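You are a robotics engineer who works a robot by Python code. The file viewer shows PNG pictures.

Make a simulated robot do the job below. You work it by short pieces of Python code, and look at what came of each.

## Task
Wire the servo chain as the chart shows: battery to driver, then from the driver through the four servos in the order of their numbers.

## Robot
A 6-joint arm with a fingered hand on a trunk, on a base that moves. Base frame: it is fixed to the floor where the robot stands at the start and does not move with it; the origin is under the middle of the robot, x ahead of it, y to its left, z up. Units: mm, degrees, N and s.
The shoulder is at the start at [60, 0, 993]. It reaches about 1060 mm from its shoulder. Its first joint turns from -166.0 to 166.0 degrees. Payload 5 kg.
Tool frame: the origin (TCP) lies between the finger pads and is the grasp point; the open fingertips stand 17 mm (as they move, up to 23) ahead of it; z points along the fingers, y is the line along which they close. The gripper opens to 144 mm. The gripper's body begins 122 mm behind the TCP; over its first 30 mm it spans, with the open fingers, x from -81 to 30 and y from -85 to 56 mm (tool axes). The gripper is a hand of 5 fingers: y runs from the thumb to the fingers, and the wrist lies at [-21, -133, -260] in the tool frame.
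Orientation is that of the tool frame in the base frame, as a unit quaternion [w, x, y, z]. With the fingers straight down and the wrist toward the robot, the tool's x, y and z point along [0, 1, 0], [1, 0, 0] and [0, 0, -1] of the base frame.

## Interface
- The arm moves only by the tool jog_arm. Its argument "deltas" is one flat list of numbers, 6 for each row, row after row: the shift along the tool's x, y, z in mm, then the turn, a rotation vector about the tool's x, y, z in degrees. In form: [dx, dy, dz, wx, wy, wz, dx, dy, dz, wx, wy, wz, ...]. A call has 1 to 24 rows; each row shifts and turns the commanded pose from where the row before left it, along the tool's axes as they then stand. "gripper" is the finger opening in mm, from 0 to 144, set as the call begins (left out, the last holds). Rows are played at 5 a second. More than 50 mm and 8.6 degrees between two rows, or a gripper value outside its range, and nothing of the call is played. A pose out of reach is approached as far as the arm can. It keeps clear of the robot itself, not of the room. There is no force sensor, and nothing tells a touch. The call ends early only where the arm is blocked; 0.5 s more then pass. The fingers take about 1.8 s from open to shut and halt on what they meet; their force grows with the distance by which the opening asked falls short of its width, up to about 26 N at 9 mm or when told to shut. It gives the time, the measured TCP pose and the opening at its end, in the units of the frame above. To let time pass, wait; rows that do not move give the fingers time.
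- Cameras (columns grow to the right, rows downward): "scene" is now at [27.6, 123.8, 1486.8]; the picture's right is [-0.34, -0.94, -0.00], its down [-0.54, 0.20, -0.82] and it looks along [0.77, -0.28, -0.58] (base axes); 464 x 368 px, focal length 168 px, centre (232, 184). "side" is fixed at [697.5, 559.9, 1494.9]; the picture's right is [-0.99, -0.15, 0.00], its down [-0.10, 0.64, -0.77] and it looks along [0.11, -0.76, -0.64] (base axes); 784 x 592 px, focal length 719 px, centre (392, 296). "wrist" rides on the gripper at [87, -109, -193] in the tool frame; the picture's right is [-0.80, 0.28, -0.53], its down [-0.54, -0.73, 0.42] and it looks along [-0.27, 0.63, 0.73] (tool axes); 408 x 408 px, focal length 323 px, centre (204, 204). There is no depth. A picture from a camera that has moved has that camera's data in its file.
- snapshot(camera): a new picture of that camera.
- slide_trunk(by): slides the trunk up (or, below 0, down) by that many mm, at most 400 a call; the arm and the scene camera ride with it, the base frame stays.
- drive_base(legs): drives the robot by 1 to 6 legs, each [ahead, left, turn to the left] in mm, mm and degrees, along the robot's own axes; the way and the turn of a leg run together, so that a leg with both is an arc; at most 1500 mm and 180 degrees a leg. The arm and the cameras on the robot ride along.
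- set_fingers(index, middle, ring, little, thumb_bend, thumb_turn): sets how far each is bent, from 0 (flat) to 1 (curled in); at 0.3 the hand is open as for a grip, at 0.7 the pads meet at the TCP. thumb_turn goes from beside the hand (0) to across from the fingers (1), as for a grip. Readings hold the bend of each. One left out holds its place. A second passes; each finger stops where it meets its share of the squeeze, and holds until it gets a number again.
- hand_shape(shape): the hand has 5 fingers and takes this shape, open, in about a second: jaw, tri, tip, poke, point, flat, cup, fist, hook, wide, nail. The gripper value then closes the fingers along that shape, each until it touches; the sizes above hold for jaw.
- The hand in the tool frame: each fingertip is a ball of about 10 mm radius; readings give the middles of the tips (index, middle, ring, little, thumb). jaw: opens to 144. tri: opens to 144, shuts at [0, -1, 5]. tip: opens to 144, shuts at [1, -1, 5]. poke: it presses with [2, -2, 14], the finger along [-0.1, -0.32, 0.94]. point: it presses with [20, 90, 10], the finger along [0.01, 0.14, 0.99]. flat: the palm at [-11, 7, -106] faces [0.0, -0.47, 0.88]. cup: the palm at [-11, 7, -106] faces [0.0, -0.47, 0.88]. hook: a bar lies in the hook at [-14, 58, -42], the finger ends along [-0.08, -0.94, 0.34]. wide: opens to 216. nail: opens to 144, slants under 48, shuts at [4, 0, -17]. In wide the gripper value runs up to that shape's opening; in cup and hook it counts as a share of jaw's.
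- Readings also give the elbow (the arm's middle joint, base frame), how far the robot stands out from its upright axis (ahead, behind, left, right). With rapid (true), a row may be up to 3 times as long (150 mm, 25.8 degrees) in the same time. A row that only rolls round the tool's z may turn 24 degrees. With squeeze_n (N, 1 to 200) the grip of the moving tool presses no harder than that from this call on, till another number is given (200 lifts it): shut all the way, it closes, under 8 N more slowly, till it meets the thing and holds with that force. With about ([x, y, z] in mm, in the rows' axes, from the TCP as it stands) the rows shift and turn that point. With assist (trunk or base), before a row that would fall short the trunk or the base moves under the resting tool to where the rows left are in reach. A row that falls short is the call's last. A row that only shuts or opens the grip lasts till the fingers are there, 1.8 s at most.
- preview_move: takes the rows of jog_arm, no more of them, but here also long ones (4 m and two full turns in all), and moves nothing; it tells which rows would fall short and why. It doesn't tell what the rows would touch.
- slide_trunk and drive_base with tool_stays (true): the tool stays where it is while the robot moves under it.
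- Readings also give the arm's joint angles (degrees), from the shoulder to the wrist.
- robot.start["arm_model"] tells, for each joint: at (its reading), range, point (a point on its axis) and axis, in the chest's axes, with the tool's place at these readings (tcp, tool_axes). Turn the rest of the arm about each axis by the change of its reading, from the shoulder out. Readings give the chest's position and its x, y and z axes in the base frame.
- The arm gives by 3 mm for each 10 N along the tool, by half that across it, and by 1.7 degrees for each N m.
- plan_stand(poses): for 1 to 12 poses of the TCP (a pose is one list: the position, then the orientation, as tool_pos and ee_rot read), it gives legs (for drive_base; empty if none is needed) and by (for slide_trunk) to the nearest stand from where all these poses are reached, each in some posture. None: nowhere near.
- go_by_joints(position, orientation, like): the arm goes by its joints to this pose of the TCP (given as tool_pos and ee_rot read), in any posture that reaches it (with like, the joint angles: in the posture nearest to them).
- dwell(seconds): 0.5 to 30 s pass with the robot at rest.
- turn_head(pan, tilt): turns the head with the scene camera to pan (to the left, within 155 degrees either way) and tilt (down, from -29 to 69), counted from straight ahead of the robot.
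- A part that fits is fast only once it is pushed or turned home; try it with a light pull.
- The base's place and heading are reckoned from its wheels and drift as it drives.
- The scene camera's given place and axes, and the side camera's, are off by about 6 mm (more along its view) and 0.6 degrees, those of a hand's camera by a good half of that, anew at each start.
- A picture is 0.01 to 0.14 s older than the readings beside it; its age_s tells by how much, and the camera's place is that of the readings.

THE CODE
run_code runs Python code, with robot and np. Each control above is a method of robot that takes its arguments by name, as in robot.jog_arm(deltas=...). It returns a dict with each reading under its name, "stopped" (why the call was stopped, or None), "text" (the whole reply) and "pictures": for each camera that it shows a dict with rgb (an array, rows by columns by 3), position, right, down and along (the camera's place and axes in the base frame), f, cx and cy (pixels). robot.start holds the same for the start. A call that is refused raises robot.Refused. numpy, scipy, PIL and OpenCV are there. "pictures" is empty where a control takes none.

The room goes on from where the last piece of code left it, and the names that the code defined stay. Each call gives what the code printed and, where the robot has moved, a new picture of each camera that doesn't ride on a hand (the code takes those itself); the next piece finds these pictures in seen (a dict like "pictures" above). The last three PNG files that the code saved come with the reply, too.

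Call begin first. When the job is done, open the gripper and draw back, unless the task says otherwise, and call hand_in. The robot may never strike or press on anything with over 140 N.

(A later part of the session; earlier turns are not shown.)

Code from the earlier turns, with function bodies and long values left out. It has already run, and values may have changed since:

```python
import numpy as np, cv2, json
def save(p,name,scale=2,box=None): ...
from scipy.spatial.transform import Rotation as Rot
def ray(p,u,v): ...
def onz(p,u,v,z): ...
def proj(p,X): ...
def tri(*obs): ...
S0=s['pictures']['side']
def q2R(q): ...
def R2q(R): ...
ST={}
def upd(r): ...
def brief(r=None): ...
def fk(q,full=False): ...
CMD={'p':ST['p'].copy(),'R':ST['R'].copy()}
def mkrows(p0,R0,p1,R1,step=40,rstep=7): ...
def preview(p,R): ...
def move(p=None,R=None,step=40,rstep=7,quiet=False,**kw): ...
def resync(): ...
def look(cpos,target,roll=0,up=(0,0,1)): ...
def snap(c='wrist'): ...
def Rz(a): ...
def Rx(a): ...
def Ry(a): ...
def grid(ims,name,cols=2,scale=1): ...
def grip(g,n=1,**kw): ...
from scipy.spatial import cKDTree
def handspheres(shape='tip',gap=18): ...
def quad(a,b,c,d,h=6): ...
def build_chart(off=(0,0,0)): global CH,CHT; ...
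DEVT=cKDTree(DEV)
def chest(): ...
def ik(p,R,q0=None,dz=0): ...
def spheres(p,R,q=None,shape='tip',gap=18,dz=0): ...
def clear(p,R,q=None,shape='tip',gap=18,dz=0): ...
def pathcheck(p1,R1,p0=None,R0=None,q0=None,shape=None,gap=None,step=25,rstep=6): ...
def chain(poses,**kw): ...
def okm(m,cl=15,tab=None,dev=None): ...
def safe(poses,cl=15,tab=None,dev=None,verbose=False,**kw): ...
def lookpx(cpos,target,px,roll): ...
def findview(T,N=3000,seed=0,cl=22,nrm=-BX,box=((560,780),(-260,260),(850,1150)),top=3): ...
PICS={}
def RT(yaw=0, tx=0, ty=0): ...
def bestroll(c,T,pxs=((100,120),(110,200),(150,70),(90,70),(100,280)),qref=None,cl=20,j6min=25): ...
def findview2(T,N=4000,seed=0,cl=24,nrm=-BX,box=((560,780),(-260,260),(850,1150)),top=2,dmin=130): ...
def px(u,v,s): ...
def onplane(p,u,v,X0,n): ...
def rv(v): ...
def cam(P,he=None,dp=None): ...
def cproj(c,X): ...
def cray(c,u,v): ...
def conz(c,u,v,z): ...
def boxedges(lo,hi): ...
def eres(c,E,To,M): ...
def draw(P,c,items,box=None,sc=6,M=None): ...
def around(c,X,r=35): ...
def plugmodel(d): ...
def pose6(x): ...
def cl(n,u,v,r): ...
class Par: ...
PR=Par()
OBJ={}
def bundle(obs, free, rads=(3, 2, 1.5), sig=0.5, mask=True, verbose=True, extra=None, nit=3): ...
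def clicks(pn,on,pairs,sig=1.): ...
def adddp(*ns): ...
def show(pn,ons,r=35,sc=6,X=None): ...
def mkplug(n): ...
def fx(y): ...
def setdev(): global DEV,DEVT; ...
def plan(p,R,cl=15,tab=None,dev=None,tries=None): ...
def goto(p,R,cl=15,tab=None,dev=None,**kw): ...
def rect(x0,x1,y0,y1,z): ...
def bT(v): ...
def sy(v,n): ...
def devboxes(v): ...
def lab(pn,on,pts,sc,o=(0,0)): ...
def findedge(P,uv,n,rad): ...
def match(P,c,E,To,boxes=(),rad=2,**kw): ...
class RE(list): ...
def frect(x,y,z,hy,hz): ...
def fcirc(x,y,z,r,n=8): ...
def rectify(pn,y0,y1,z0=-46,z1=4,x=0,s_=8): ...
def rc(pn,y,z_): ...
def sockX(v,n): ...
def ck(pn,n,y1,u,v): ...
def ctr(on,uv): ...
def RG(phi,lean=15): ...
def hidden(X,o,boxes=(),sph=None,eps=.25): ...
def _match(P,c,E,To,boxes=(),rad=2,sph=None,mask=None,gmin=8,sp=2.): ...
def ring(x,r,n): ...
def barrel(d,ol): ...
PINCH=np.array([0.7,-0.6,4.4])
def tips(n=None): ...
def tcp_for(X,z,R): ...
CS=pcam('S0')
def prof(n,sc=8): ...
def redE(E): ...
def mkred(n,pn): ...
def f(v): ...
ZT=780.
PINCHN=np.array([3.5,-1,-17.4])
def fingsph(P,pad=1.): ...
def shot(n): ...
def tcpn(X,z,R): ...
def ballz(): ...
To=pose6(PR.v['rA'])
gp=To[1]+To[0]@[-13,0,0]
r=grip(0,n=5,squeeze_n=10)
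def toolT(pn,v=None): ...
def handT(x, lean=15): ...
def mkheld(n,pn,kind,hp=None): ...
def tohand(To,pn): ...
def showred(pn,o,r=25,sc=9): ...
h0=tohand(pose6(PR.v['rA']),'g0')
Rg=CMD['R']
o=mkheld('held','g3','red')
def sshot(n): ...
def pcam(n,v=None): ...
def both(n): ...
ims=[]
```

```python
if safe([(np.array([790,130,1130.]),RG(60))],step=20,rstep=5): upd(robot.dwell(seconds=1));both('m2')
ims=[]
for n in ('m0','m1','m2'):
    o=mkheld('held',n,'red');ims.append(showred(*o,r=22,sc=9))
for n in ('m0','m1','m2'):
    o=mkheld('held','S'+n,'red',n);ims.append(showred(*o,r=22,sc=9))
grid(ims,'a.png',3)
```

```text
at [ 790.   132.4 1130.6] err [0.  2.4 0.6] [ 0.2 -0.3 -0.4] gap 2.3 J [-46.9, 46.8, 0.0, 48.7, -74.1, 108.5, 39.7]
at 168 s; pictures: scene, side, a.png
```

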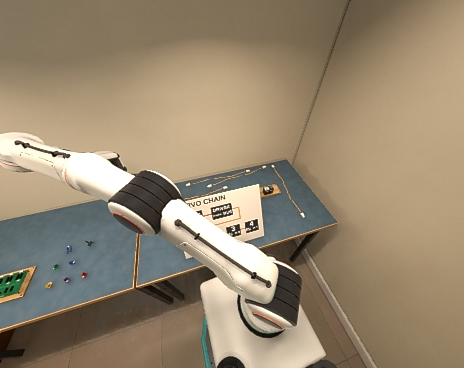

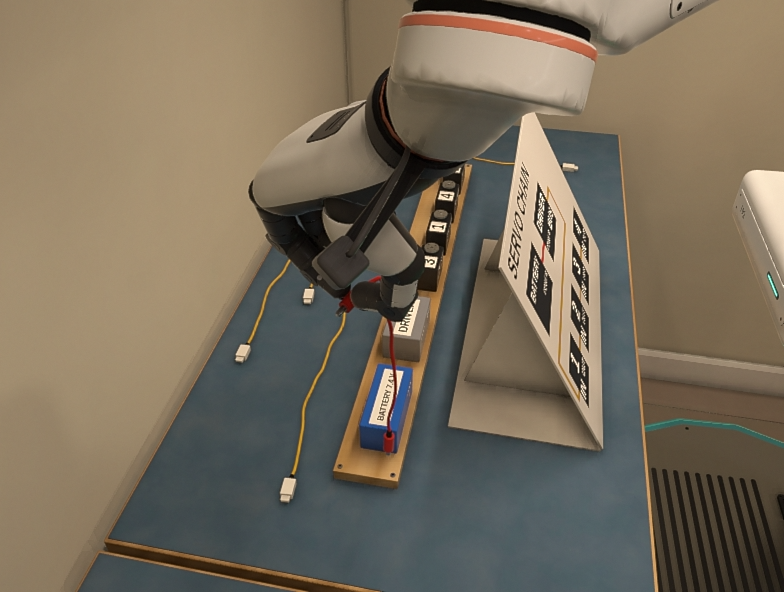

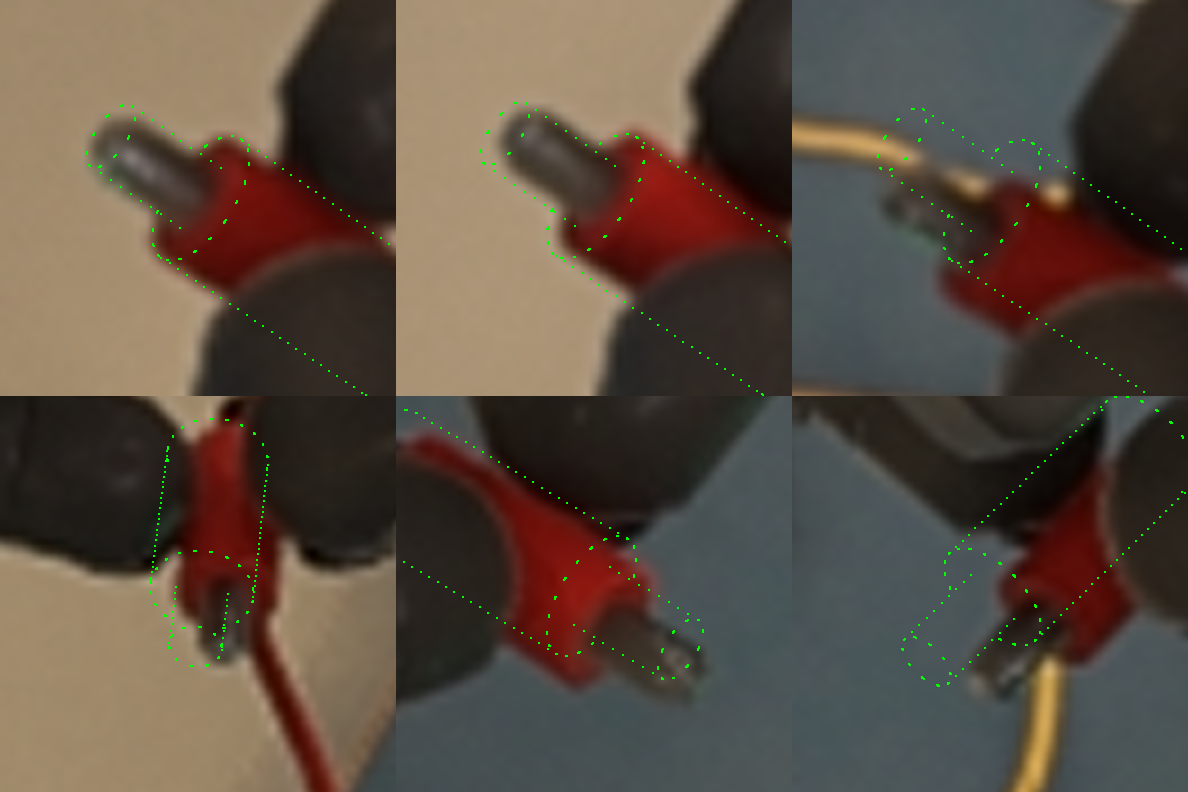

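```python
for n in ('g0','g2','m0','m1','m2'): print(n,PICS[n]['tips'].tolist(),PICS[n]['gap'])
BYAW=PR.v['board'][3];Rb,tb=bT(PR.v);BX=Rb[:,0].copy();BY=Rb[:,1].copy()
SK={n:sockX(PR.v,n) for n in ('bpow','dpow','bus','s3in','s3out','s1in','s1out','s4in','s2in','s2out')}
for n,X in SK.items():
    s_=''
    for lean in (15,10,5):
        R=RG(BYAW,lean);p=X-BX*36-[0,0,7];q,e=ik(p,R,[0,40,0,100,-60,70,90]);m=clear(p,R,q,'nail',5)
        s_+=f" | lean {lean}: ch {m['chart']} dev {m['dev']}"
    print(n,X,s_)
# check the gusset model against a picture from inside the gap
ims=[]
for pn in ('i_bat','i_s3'):
    c=pcam(pn);im=cv2.resize(PICS[pn]['rgb'],None,fx=2,fy=2)
    Xs=CH[((CH-c[0])@c[1][:,2]>30)]
    for u,v in cproj(c,Xs)*2:
        if 0<u<816 and 0<v<816: cv2.circle(im,(int(u),int(v)),1,(0,255,0),-1)
    ims.append(im)
grid(ims,'a.png',2)
```

```text
g0 [[5.4, 11.0, -16.0], [3.1, -16.2, -18.2]] 4.0
g2 [[5.4, 11.0, -16.0], [2.7, -15.7, -17.2]] 2.7
m0 [[5.4, 11.0, -16.0], [2.7, -15.7, -17.2]] 3.1
m1 [[5.4, 11.0, -16.0], [2.5, -15.8, -17.8]] 3.5
m2 [[5.0, 9.4, -16.0], [3.5, -15.8, -16.6]] 2.7
bpow [766.4 -53.3 816.8]  | lean 15: ch 34 dev 8 | lean 10: ch 30 dev 12 | lean 5: ch 26 dev 16
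dpow [ 760.5 -156.2  816.9]  | lean 15: ch 22 dev 9 | lean 10: ch 19 dev 12 | lean 5: ch 11 dev 16
bus [ 757.9 -200.2  817. ]  | lean 15: ch 36 dev 9 | lean 10: ch 22 dev 13 | lean 5: ch 9 dev 17
s3in [ 752.  -302.9  817.1]  | lean 15: ch 37 dev 9 | lean 10: ch 24 dev 13 | lean 5: ch 8 dev 17
s3out [ 750.3 -332.9  817.2]  | lean 15: ch 12 dev 9 | lean 10: ch 7 dev 13 | lean 5: ch 2 dev 17
s1in [ 746.5 -397.7  817.3]  | lean 15: ch 13 dev 10 | lean 10: ch 8 dev 14 | lean 5: ch 5 dev 18
s1out [ 744.8 -427.8  817.3]  | lean 15: ch 34 dev 10 | lean 10: ch 24 dev 14 | lean 5: ch 8 dev 18
s4in [ 741.1 -492.5  817.4]  | lean 15: ch 37 dev 10 | lean 10: ch 24 dev 14 | lean 5: ch 8 dev 18
s2in [ 735.6 -587.2  817.5]  | lean 15: ch 36 dev 11 | lean 10: ch 23 dev 15 | lean 5: ch 8 dev 19
s2out [ 733.9 -617.2  817.5]  | lean 15: ch 36 dev 11 | lean 10: ch 23 dev 15 | lean 5: ch 10 dev 19
at 168 s; pictures: a.png
```

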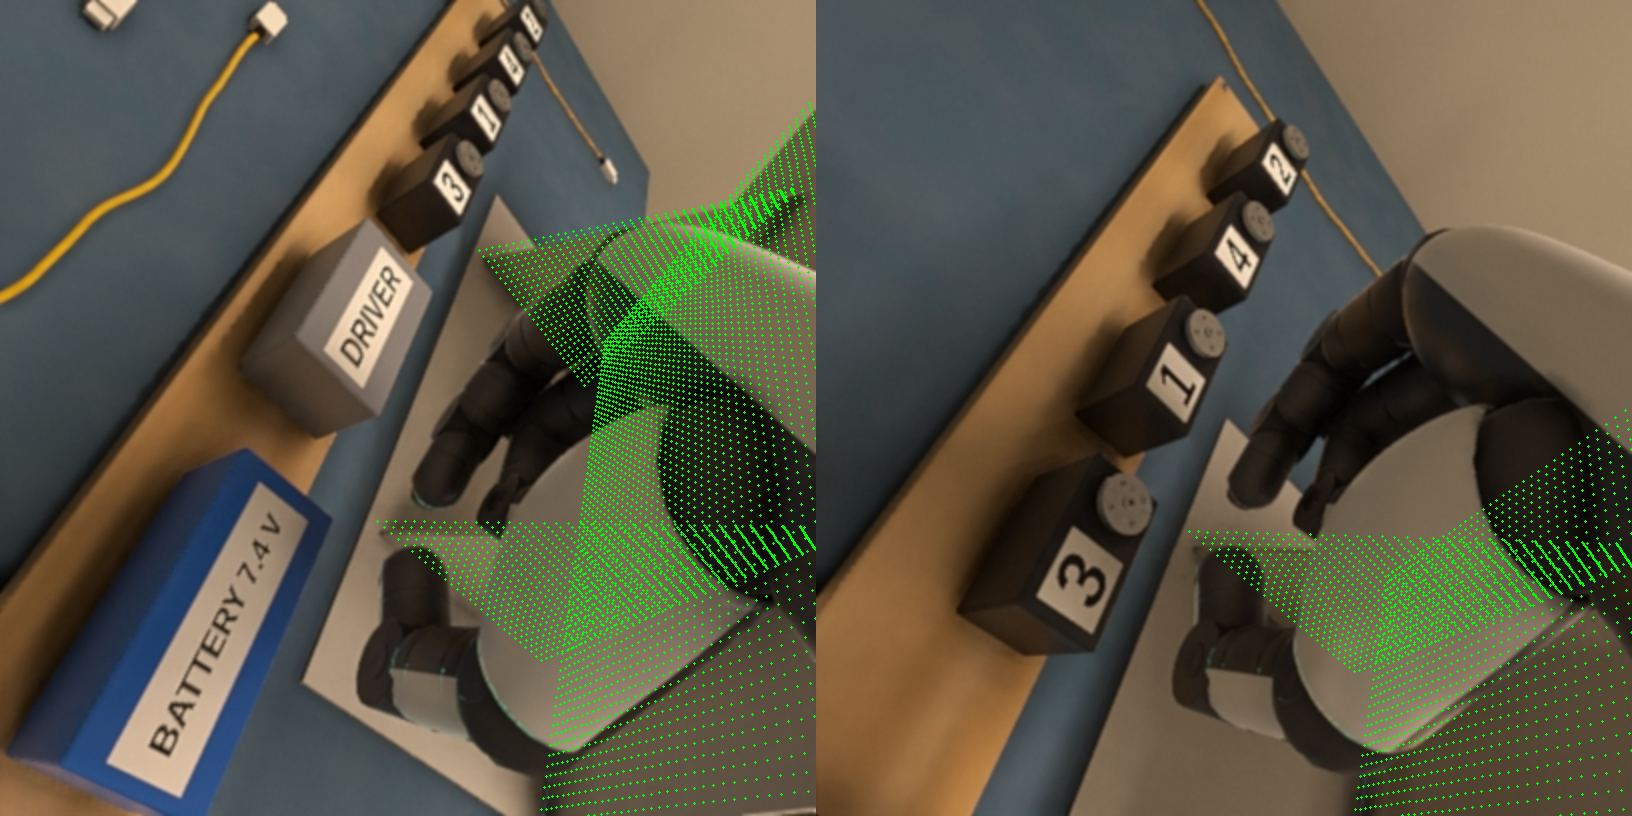

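```python
DEVOK=4
path=[(np.array([760,80,1075.]),RG(10)),(np.array([755,70,1030.]),RG(-35)),(np.array([760,50,940.]),RG(-40)),(np.array([750,-20,880.]),RG(-35))]
safe(path,step=15,rstep=4,verbose=True)
both('m3');save(PICS['m3'],'a.png',2)
```

```text
{'chart': 130, 'dev': 244, 'table': 304, 'wall': 172, 'rwall': 757, 'jump': 8, 'err': np.float64(0.7), 'j6': 113} [ -41.    63.2    0.    27.6 -102.   164.    34.5]
{'chart': 74, 'dev': 197, 'table': 259, 'wall': 104, 'rwall': 732, 'jump': 6, 'err': np.float64(19.5), 'j6': 164} [-33.1  62.6   0.   33.9 -76.7 164.   77.9]
{'chart': 59, 'dev': 105, 'table': 169, 'wall': 97, 'rwall': 731, 'jump': 3, 'err': np.float64(14.7), 'j6': 164} [-30.7  74.1   0.   26.1 -74.7 164.   81. ]
{'chart': 25, 'dev': 42, 'table': 109, 'wall': 98, 'rwall': 708, 'jump': 12, 'err': np.float64(0.0), 'j6': 129} [-27.3  66.2   0.   49.7 -52.4 129.4 101. ]
NOT MOVED
at 168 s; pictures: a.png
```

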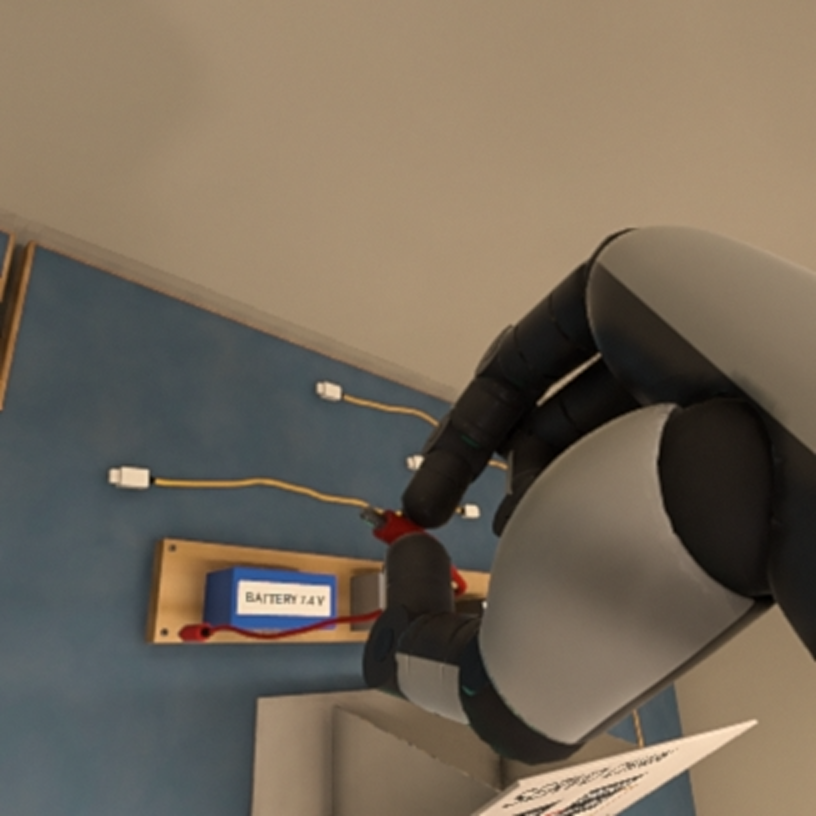

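```python
def ctri(*obs):
    A=np.zeros((3,3));b=np.zeros(3);Rr=[]
    for c,u,v in obs:
        o,d=cray(c,u,v);M=np.eye(3)-np.outer(d,d);A+=M;b+=M@o;Rr.append((o,M))
    X=np.linalg.solve(A,b);return X,[round(float(np.linalg.norm(M@(X-o))),1) for o,M in Rr]
print(ctri((pcam('m3'),195/2,633/2),(pcam('Sm3'),389,441)),ST['p'])
path=[(np.array([720,130,1075.]),RG(30)),(np.array([700,130,1020.]),RG(0)),(np.array([720,70,950.]),RG(-10)),(np.array([745,-20,880.]),RG(-15))]
for m,q in chain(path): print(m,q)
```

```text
(array([768.9,  87.3, 899.5]), [2.0, 2.0]) [ 789.8  132.  1130.3]
{'chart': 151, 'dev': 264, 'table': 304, 'wall': 224, 'rwall': 759, 'jump': 5, 'err': np.float64(0.0), 'j6': 113} [-48.7  52.7   0.   46.3 -80.4 132.8  52.8]
{'chart': 108, 'dev': 216, 'table': 249, 'wall': 211, 'rwall': 780, 'jump': 7, 'err': np.float64(0.0), 'j6': 139} [-45.4  64.8   0.   32.4 -92.4 163.8  52.5]
{'chart': 56, 'dev': 128, 'table': 179, 'wall': 167, 'rwall': 759, 'jump': 11, 'err': np.float64(0.0), 'j6': 138} [-39.2  62.7   0.   46.  -67.1 138.2  81.4]
{'chart': 16, 'dev': 43, 'table': 109, 'wall': 129, 'rwall': 723, 'jump': 5, 'err': np.float64(0.0), 'j6': 120} [-31.3  62.1   0.   57.4 -56.3 119.5  93.6]
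at 168 s; pictures: none, as the robot has not moved
```

```python
path=[(np.array([720,200,1070.]),RG(45)),(np.array([715,190,1025.]),RG(40)),(np.array([720,110,960.]),RG(15)),(np.array([740,20,900.]),RG(0)),(np.array([745,-70,870.]),RG(BYAW)),(np.array([735,-156,860.]),RG(BYAW))]
safe(path,step=12,rstep=4,verbose=False,cl=12)
both('m4');save(PICS['m4'],'a.png',2)
```

```text
at [ 719.8  203.1 1070.4] err [-0.2  3.1  0.4] [-0.2 -0.2 -0. ] gap 2.9 J [-53.9, 61.4, 0.0, 31.4, -84.3, 132.3, 41.3]
at [719.8 113.8 960.3] err [-0.2  3.8  0.3] [-0.   0.1 -0.3] gap 2.9 J [-45.8, 61.2, 0.0, 47.2, -71.0, 128.5, 70.9]
at [743.6 -66.7 869.6] err [-1.4  3.3 -0.4] [-0.1 -0.1 -0. ] gap 2.9 J [-30.0, 55.9, 0.0, 70.7, -56.1, 104.9, 93.4]
at [ 734.  -153.8  861.2] err [-1.   2.2  1.2] [ 0.  -0.1 -0.1] gap 2.9 J [-23.6, 49.9, 0.0, 83.7, -55.0, 93.5, 96.9]
at 182 s; pictures: scene, side, a.png
```

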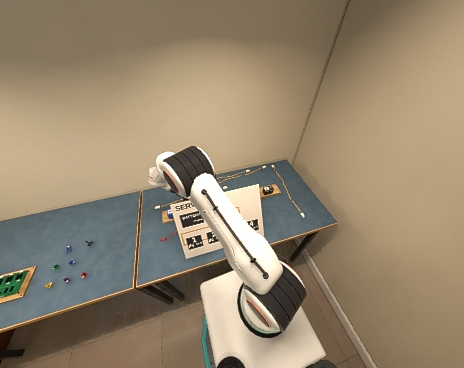

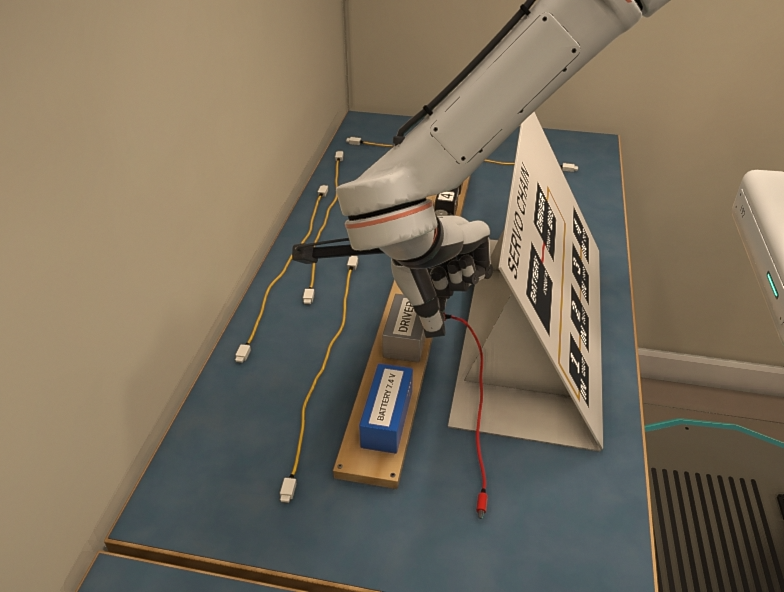

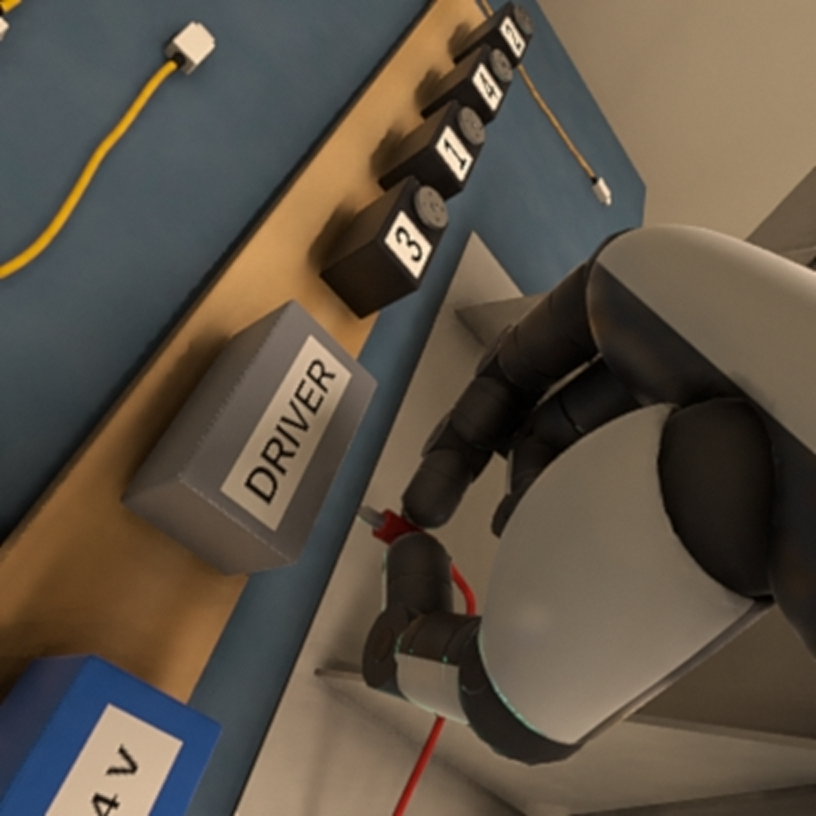

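```python
def locate(pn,verbose=False):
    ons=[o for o in ('s3','s1','s4','s2','drv','bat') if np.linalg.norm(pcam(pn)[0]-(Rb@OBJ[o][1](PR.v)[0][0][0]+tb))<420]
    PR.s['dp_'+pn][:]=[1,1,1,.2,.2,.2]
    SD=bundle([(pn,o) for o in ons],['dp_'+pn],rads=(3,1.5),verbose=False)
    if verbose: print(pn,'dp',np.round(PR.v['dp_'+pn],2).tolist(),np.round(SD['dp_'+pn],2).tolist())
def heldworld(pn,n='held'):
    Rt,t=toolT(pn);Rh,th=handT(PR.v[n]);return Rt@Rh,Rt@th+t
def rel(pn,sk,nose,n='held'):
    R,t=heldworld(pn,n);tip=t+R[:,0]*nose;d=Rb.T@(tip-SK[sk]);a=Rot.from_matrix(Rb.T@R).as_euler('ZYX',degrees=True)
    print(pn,'tip rel socket (in,left,up)',np.round(d,2).tolist(),'yaw,pitch,roll',np.round(a,1).tolist());return d,a
move(SK['dpow']-BX*(29+12)-BY*6-[0,0,7]+[0,-2,0],step=10)
both('m5');locate('m5',True)
PR.add('held',[20.3,6.5,6.7,2,6,0],[2,1,2,3,8,.01])
o=mkheld('held','m5','red');o2=mkheld('held','Sm5','red','m5')
grid([showred(*o,r=30,sc=9),showred(*o2,r=30,sc=9)],'a.png',2)
print(PICS['m5']['tips'])
```

```text
at [ 718.  -158.2  809.6] err [-1.2  3.6 -0.4] [-0.2 -0.  -0. ] gap 2.4 J [-23.7, 53.5, 0.0, 86.0, -53.1, 86.9, 102.5]
m5 dp [-1.04, 0.39, -0.5, -0.14, 0.19, -0.1] [0.11, 0.09, 0.21, 0.04, 0.15, 0.04]
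[[  5.2   9.1 -15.5]
 [  3.6 -15.2 -16.4]]
at 184 s; pictures: scene, side, a.png
```

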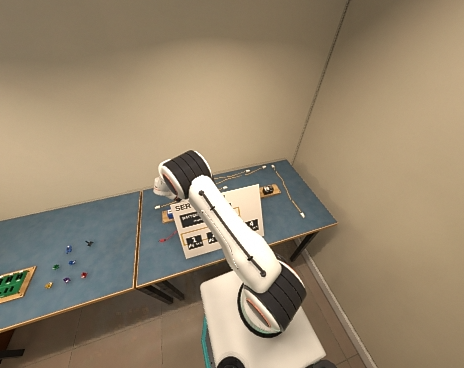

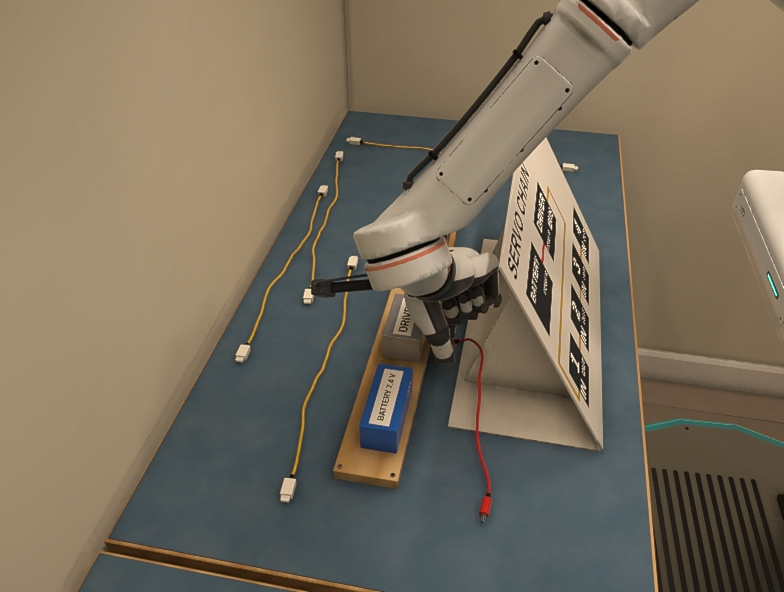

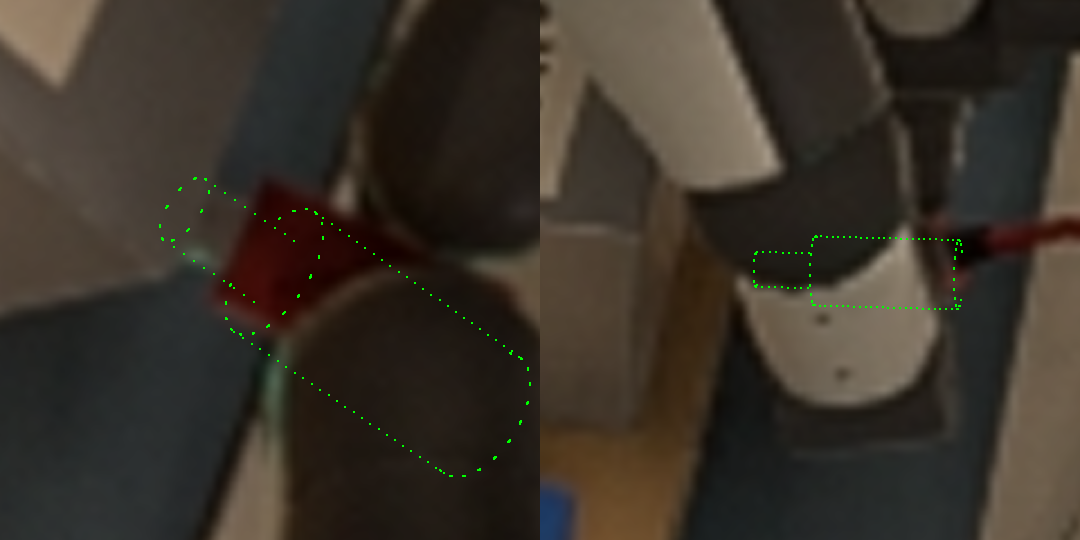

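```python
def bright(im,g=.55): return (255*(im/255.)**g).astype(np.uint8)
ims=[bright(draw(PICS[n],pcam(n),[],(172,235,242,305),6)) for n in ('g0','m0','m3','m4','m5')]
for n in ('m4','m5'):
    c=pcam('S'+n);ims.append(bright(draw(PICS['S'+n],c,[],around(c,PICS[n]['tp']+[0,0,7],35),6)))
grid(ims,'a.png',4)
```

```text
at 184 s; pictures: a.png
```

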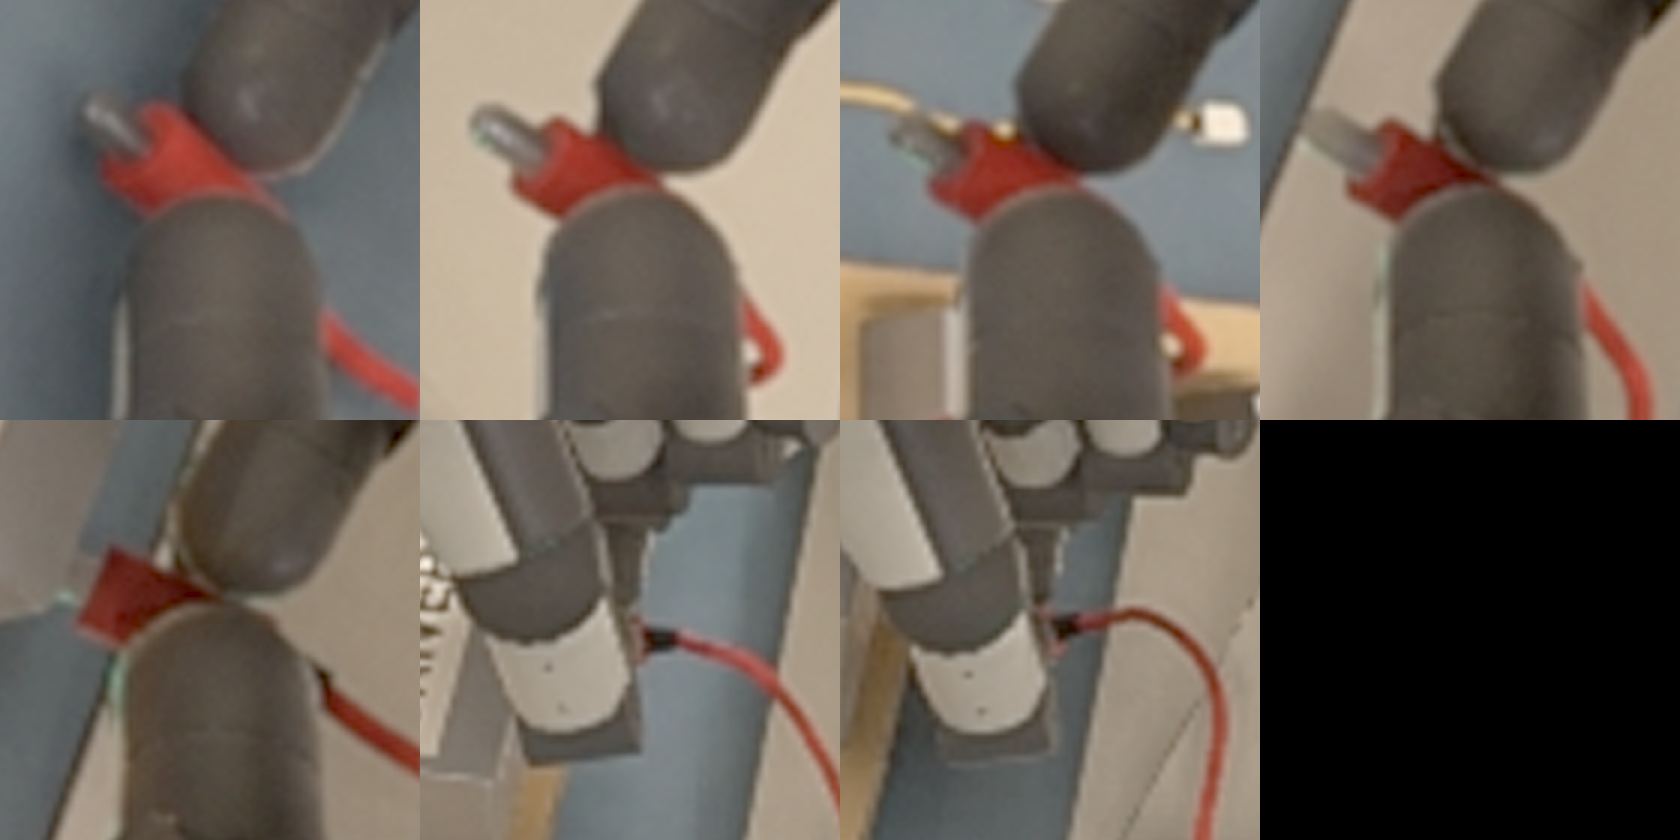

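```python
resync()
path=[(np.array([722,-156,865.]),RG(BYAW)),(np.array([735,-60,890.]),RG(BYAW)),(np.array([760,60,880.]),RG(20,10)),(np.array([790,115,830.]),RG(30,5)),(np.array([795,118,790.]),RG(30,0))]
safe(path,step=12,rstep=4,cl=12,tab=5)
both('m6')
move(CMD['p']+[0,0,-13],step=3);print(ballz());shot('m7')
grid([bright(draw(PICS[n],pcam(n),[],(172,235,242,305),6)) for n in ('m6','m7')],'a.png',2)
```

```text
at [798.1 116.5 791.4] err [ 3.1 -1.5  1.4] [ 0.3 -0.2 -0.2] gap 2.7 J [-45.0, 68.3, 0.0, 58.7, -61.7, 81.4, 101.1]
at [797.8 116.4 779.3] err [ 2.8 -1.6  2.3] [ 0.3 -0.2 -0.2] gap 2.6 J [-45.0, 69.6, 0.0, 58.1, -61.6, 80.7, 101.9]
796.7196951000437
at 196 s; pictures: scene, side, a.png
```

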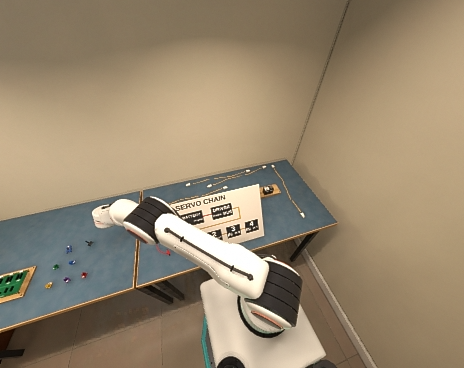

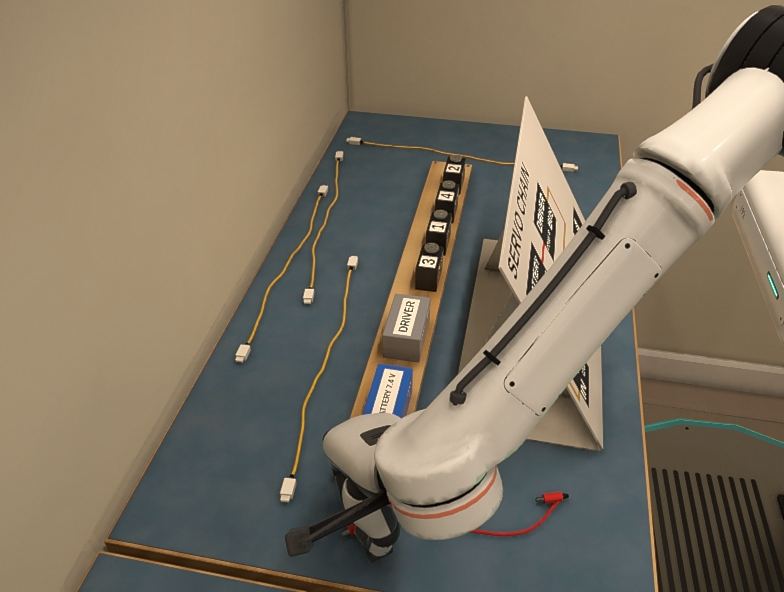

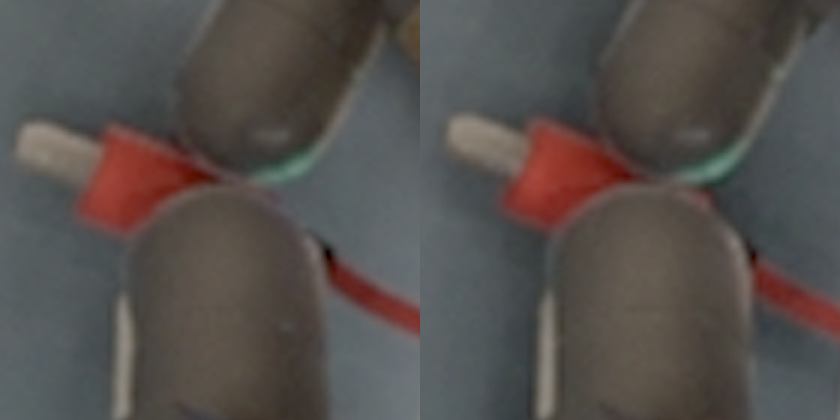

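```python
def sync(a=1.):
    CMD['p']=CMD['p']+a*(ST['p']-CMD['p'])
    CMD['R']=Rot.from_rotvec(a*Rot.from_matrix(ST['R']@CMD['R'].T).as_rotvec()).as_matrix()@CMD['R']
move(CMD['p']+[0,0,-4],step=2);print(ballz())
grip(20,n=2)
move(CMD['p']+[0,0,60],step=15);sync(.8)
both('m8');save(PICS['m8'],'a.png',1.5)
print('base plate corners',[conz(CS,*uv,ZT+3) for uv in ((448,426),(483,239))],conz(CS,603,449,ZT), 'table edge',conz(CS,655,590,ZT),conz(CS,619,135,ZT))
print('gussets',conz(CS,465,380,ZT+3),conz(CS,485,268,ZT+3))
```

```text
at [796.9 115.5 775.2] err [ 1.9 -2.5  2.2] [ 0.3 -0.2 -0.2] gap 3.2 J [-44.9, 70.1, 0.0, 57.8, -61.6, 80.4, 102.1]
792.6196951000438
at [796.5 115.9 835.6] err [ 1.5 -2.1  2.6] [ 0.3 -0.2 -0.2] gap 21.5 J [-44.9, 63.3, 0.0, 61.5, -62.0, 83.5, 98.8]
base plate corners [array([715.1, -37.6, 783. ]), array([ 690.2, -455.6,  783. ])] [522.5 -28.8 780. ] table edge [483.6 150.3 780. ] [ 423.4 -875.5  780. ]
gussets [ 699.  -120.8  783. ] [ 683.2 -374.4  783. ]
at 201 s; pictures: scene, side, a.png
```

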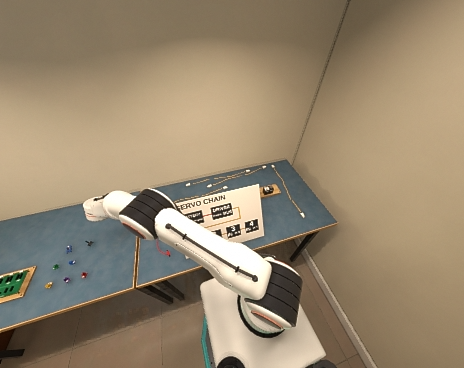

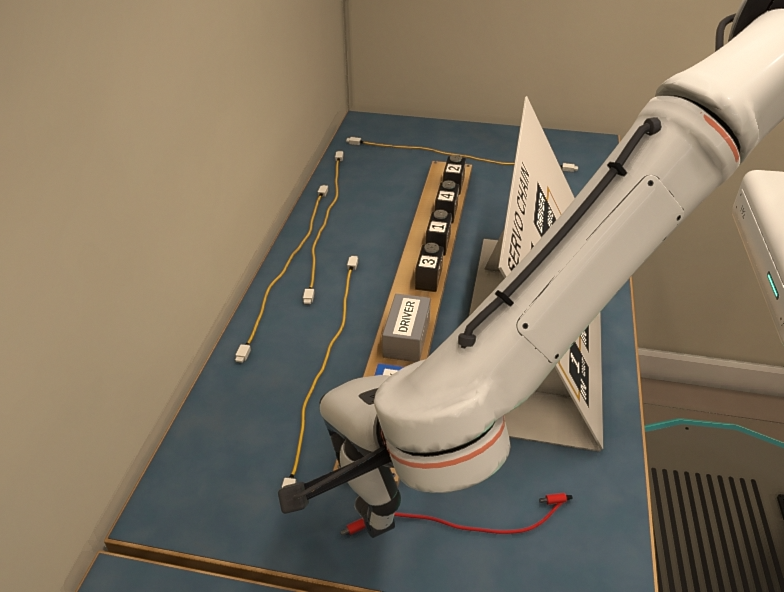

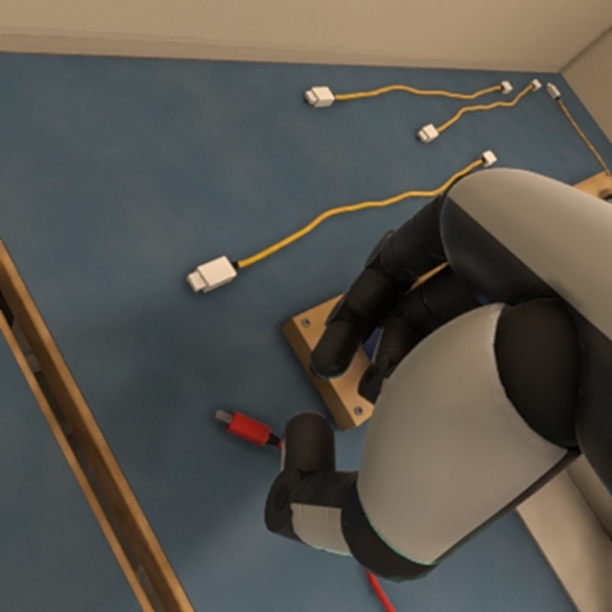

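```python
def chartpts(dx=0,dy=0,a=0):
    P=np.vstack([quad((522,-29,782),(498,-448,782),(651,-452,1044),(675,-33,1044)),
      quad((530,-111,783),(699,-121,783),(640,-117,985),(640,-117,985)),
      quad((515,-364,783),(683.5,-374,783),(625,-370,985),(625,-370,985))])
    c=np.array([606,-242,0]);return (P-c)@Rz(a).T+c+[dx,dy,0]
def setchart(*a):
    global CH,CHT
    CH=chartpts(*a);CHT=cKDTree(CH)
setchart()
def clear(p,R,q=None,shape='tip',gap=18,dz=0):
    S=spheres(np.array(p,float),R,q,shape,gap,dz);c=S[:,:3];r=S[:,3]
    return dict(chart=round((CHT.query(c)[0]-r).min()),dev=round((DEVT.query(c)[0]-r).min()),table=round((c[:,2]-ZT-r).min()),
      wall=round((-(c-[1076,174,0])@BX-r).min()),rwall=round(((c-[1013,-915,0])@BY-r).min()))
upd(robot.hand_shape(shape='tip'));grip(3,squeeze_n=5)
RP=RG(BYAW,35)
GL=np.array([692,-120.6,806.]);GR=np.array([676.5,-373.6,806.])
pl=GL+BX*22-RP@PINCH
print(clear(pl,RP,None,'tip',3))
S=spheres(GL+BX*5-RP@PINCH,RP,ik(pl,RP)[0],'tip',3);d=CHT.query(S[:,:3])[0]-S[:,3];print(np.sort(d)[:6],S[np.argsort(d)[:6]])
if safe([(np.array([780,60,900.]),RG(10,20)),(pl+[30,0,80],RP),(pl,RP)],cl=6):
    sync(.7);move(pl);both('c0');save(draw(PICS['c0'],pcam('c0'),[],(130,200,290,360),5),'a.png',1)
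```

```text
{'chart': 14, 'dev': 0, 'table': 15, 'wall': 123, 'rwall': 699}
[ 1.8  2.9 10.8 17.6 23.4 24.7] [[ 697.3 -110.   806.7   10. ]
 [ 696.2 -133.   805.3   10. ]
 [ 688.4 -126.   896.5   12. ]
 [ 699.3 -131.6  877.7   12. ]
 [ 706.7 -150.6  821.7   12. ]
 [ 680.4 -152.6  904.7   13. ]]
{'chart': 86, 'dev': 56, 'table': 53, 'wall': 138, 'rwall': 776, 'jump': 22, 'err': np.float64(0.0), 'j6': 92} [-38.   82.3   0.   17.3 -86.4 148.3  47.5]
{'chart': 63, 'dev': 34, 'table': 95, 'wall': 94, 'rwall': 688, 'jump': 12, 'err': np.float64(0.0), 'j6': 134} [-22.3  66.6   0.   52.1 -71.  134.3  56. ]
{'chart': 14, 'dev': 0, 'table': 15, 'wall': 101, 'rwall': 689, 'jump': 4, 'err': np.float64(0.0), 'j6': 120} [-23.2  69.7   0.   58.6 -60.6 119.8  69.2]
NOT MOVED
at 207 s; pictures: scene, side
```

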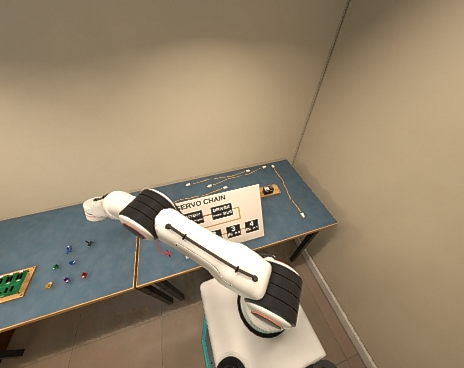

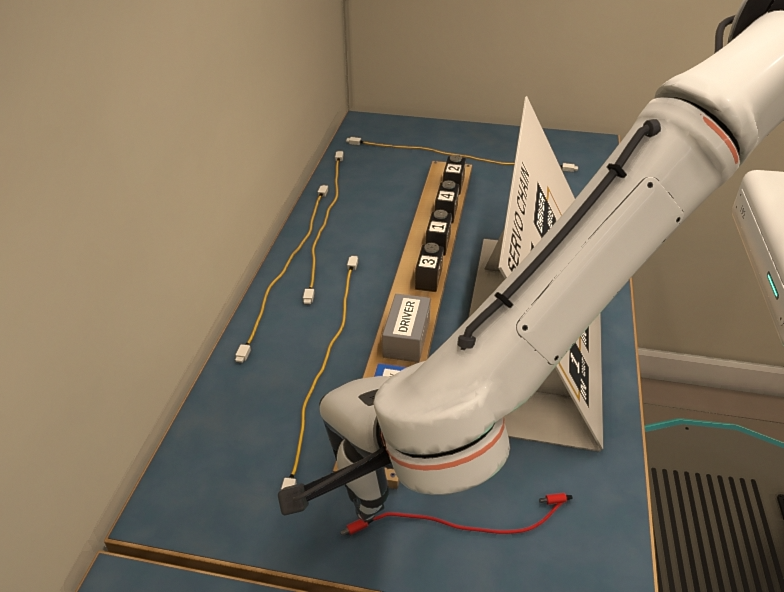

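```python
RP=RG(BYAW,28)
GL=np.array([690.5,-120.6,812.]);GR=np.array([675,-373.6,812.])
pl=GL+BX*18-RP@PINCH
S=spheres(GL+BX*5-RP@PINCH,RP,ik(pl,RP)[0],'tip',3);d=CHT.query(S[:,:3])[0]-S[:,3];print(np.sort(d)[:5])
if safe([(np.array([770,20,900.]),RG(10,15)),(pl+[30,0,80],RP),(pl,RP)],cl=6):
    sync(.7);move(pl);both('c0');save(bright(draw(PICS['c0'],pcam('c0'),[],(130,200,290,360),5),.7),'a.png',1)
```

```text
[ 0.8  1.9  3.1 10.3 20.4]
at [ 710.6 -122.7  815.8] err [ 0.7 -0.4 -0.4] [-0.4  0.3 -0. ] gap 3.7 J [-24.7, 62.8, 0.0, 69.2, -55.8, 108.5, 81.7]
at [ 710.5 -122.7  815.7] err [ 0.6 -0.4 -0.5] [-0.1  0.1 -0. ] gap 3.7 J [-24.7, 62.8, 0.0, 69.2, -55.8, 108.5, 81.8]
at 212 s; pictures: scene, side, a.png
```

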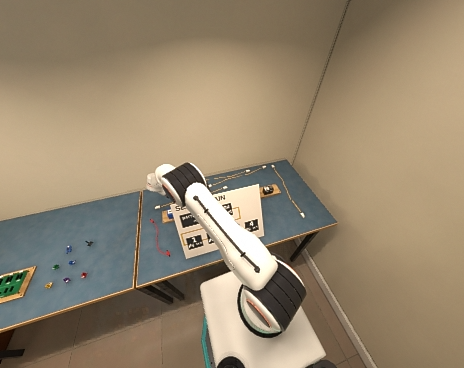

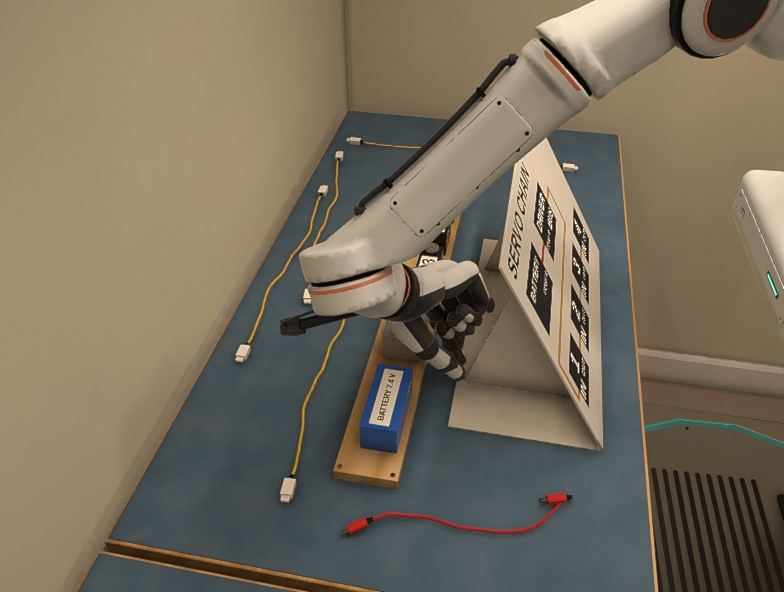

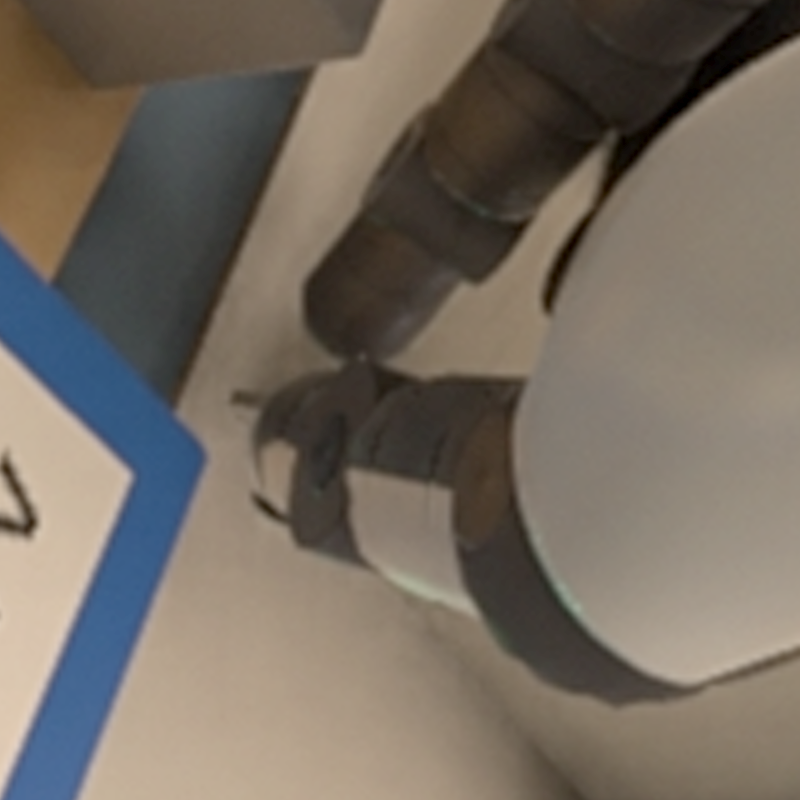

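```python
locate('c0',True);print('foot',conz(pcam('c0'),177,279.6,783))
def track(P,uv,r=9,sr=14,ref=None,uv0=None):
    ref=S0 if ref is None else ref;uv0=uv if uv0 is None else uv0
    a=cv2.cvtColor(ref['rgb'],cv2.COLOR_RGB2GRAY)[uv[1]-r:uv[1]+r+1,uv[0]-r:uv[0]+r+1]
    b=cv2.cvtColor(P['rgb'],cv2.COLOR_RGB2GRAY)[uv0[1]-r-sr:uv0[1]+r+sr+1,uv0[0]-r-sr:uv0[0]+r+sr+1]
    m=cv2.matchTemplate(b,a,cv2.TM_CCOEFF_NORMED);j,i=np.unravel_index(m.argmax(),m.shape);return (uv0[0]+i-sr,uv0[1]+j-sr),round(float(m.max()),2)
for k in range(5):
    move(CMD['p']-BX*4,step=2);P=snap('side');print('   front corner',track(P,(603,449)),'rear corner',track(P,(448,426)))
    if np.linalg.norm(ST['p']-CMD['p'])>3.2: break
```

```text
c0 dp [0.81, 0.26, -0.26, 0.04, 0.2, -0.17] [0.19, 0.2, 0.19, 0.05, 0.13, 0.05]
foot [ 699.3 -122.5  783. ]
at [ 706.5 -122.4  816.8] err [ 0.6 -0.3  0.6] [ 0.   0.1 -0. ] gap 3.7 J [-24.8, 62.2, 0.0, 70.4, -55.2, 107.6, 82.5]
   front corner ((np.int64(603), np.int64(449)), 0.99) rear corner ((np.int64(448), np.int64(426)), 1.0)
at [ 702.3 -122.3  815.7] err [ 0.4 -0.4 -0.5] [-0.1  0.1 -0.3] gap 3.7 J [-25.0, 61.7, 0.0, 71.6, -54.8, 107.0, 83.2]
   front corner ((np.int64(603), np.int64(449)), 0.98) rear corner ((np.int64(448), np.int64(426)), 1.0)
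at [ 698.5 -121.3  816.1] err [ 0.6  0.3 -0.1] [-0.   0.1 -0.1] gap 3.7 J [-25.2, 61.1, 0.0, 72.5, -54.5, 106.5, 83.6]
   front corner ((np.int64(603), np.int64(449)), 0.98) rear corner ((np.int64(448), np.int64(426)), 1.0)
at [ 695.1 -122.2  817. ] err [ 1.2 -0.8  0.8] [-0.1  0.1 -0.1] gap 3.7 J [-25.3, 60.6, 0.0, 73.6, -54.1, 105.9, 84.2]
   front corner ((np.int64(603), np.int64(449)), 0.98) rear corner ((np.int64(448), np.int64(426)), 1.0)
at [ 690.7 -121.   816.7] err [0.8 0.2 0.5] [ 0.1  0.2 -0.2] gap 3.7 J [-25.5, 60.1, 0.0, 74.6, -53.7, 105.4, 84.6]
   front corner ((np.int64(606), np.int64(450)), 0.92) rear corner ((np.int64(450), np.int64(427)), 0.99)
at 217 s; pictures: scene, side
```

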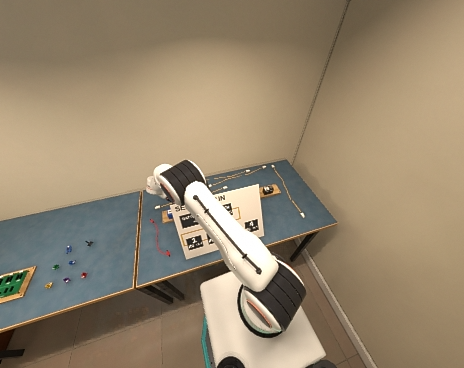

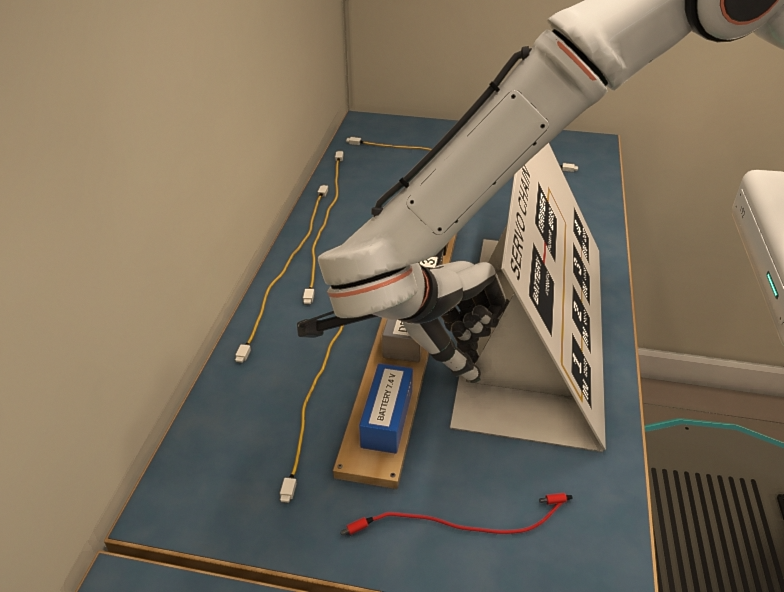

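```python
def pushstep(d):
    move(CMD['p']-BX*d,step=3)
def hop(to):
    move(CMD['p']+BX*16,step=8,quiet=True);move(CMD['p']+[15,0,75],step=25,quiet=True)
    move(to+[15,0,75],step=40,quiet=True);move(to,step=20)
pushstep(20)
pr=GR+BX*16-RP@PINCH+[0,-2,0]
hop(pr);both('c1');locate('c1')
save(bright(draw(PICS['c1'],pcam('c1'),[],(130,200,290,360),4),.7),'a.png',1)
P=PICS['Sc1'];print(track(P,(603,449),sr=25),track(P,(448,426),sr=25))
```

```text
at [ 670.4 -120.6  817.5] err [ 0.5 -0.6  1.3] [ 0.2  0.2 -0.1] gap 2.9 J [-26.3, 57.8, 0.0, 79.2, -51.9, 102.6, 87.2]
at [ 692.  -376.3  816. ] err [-0.4  0.9 -0.2] [0.3 0.1 0.1] gap 3.1 J [-2.2, 52.6, 0.0, 89.9, -61.4, 86.3, 82.8]
((np.int64(624), np.int64(449)), 0.95) ((np.int64(467), np.int64(431)), 0.98)
at 225 s; pictures: scene, side, a.png
```

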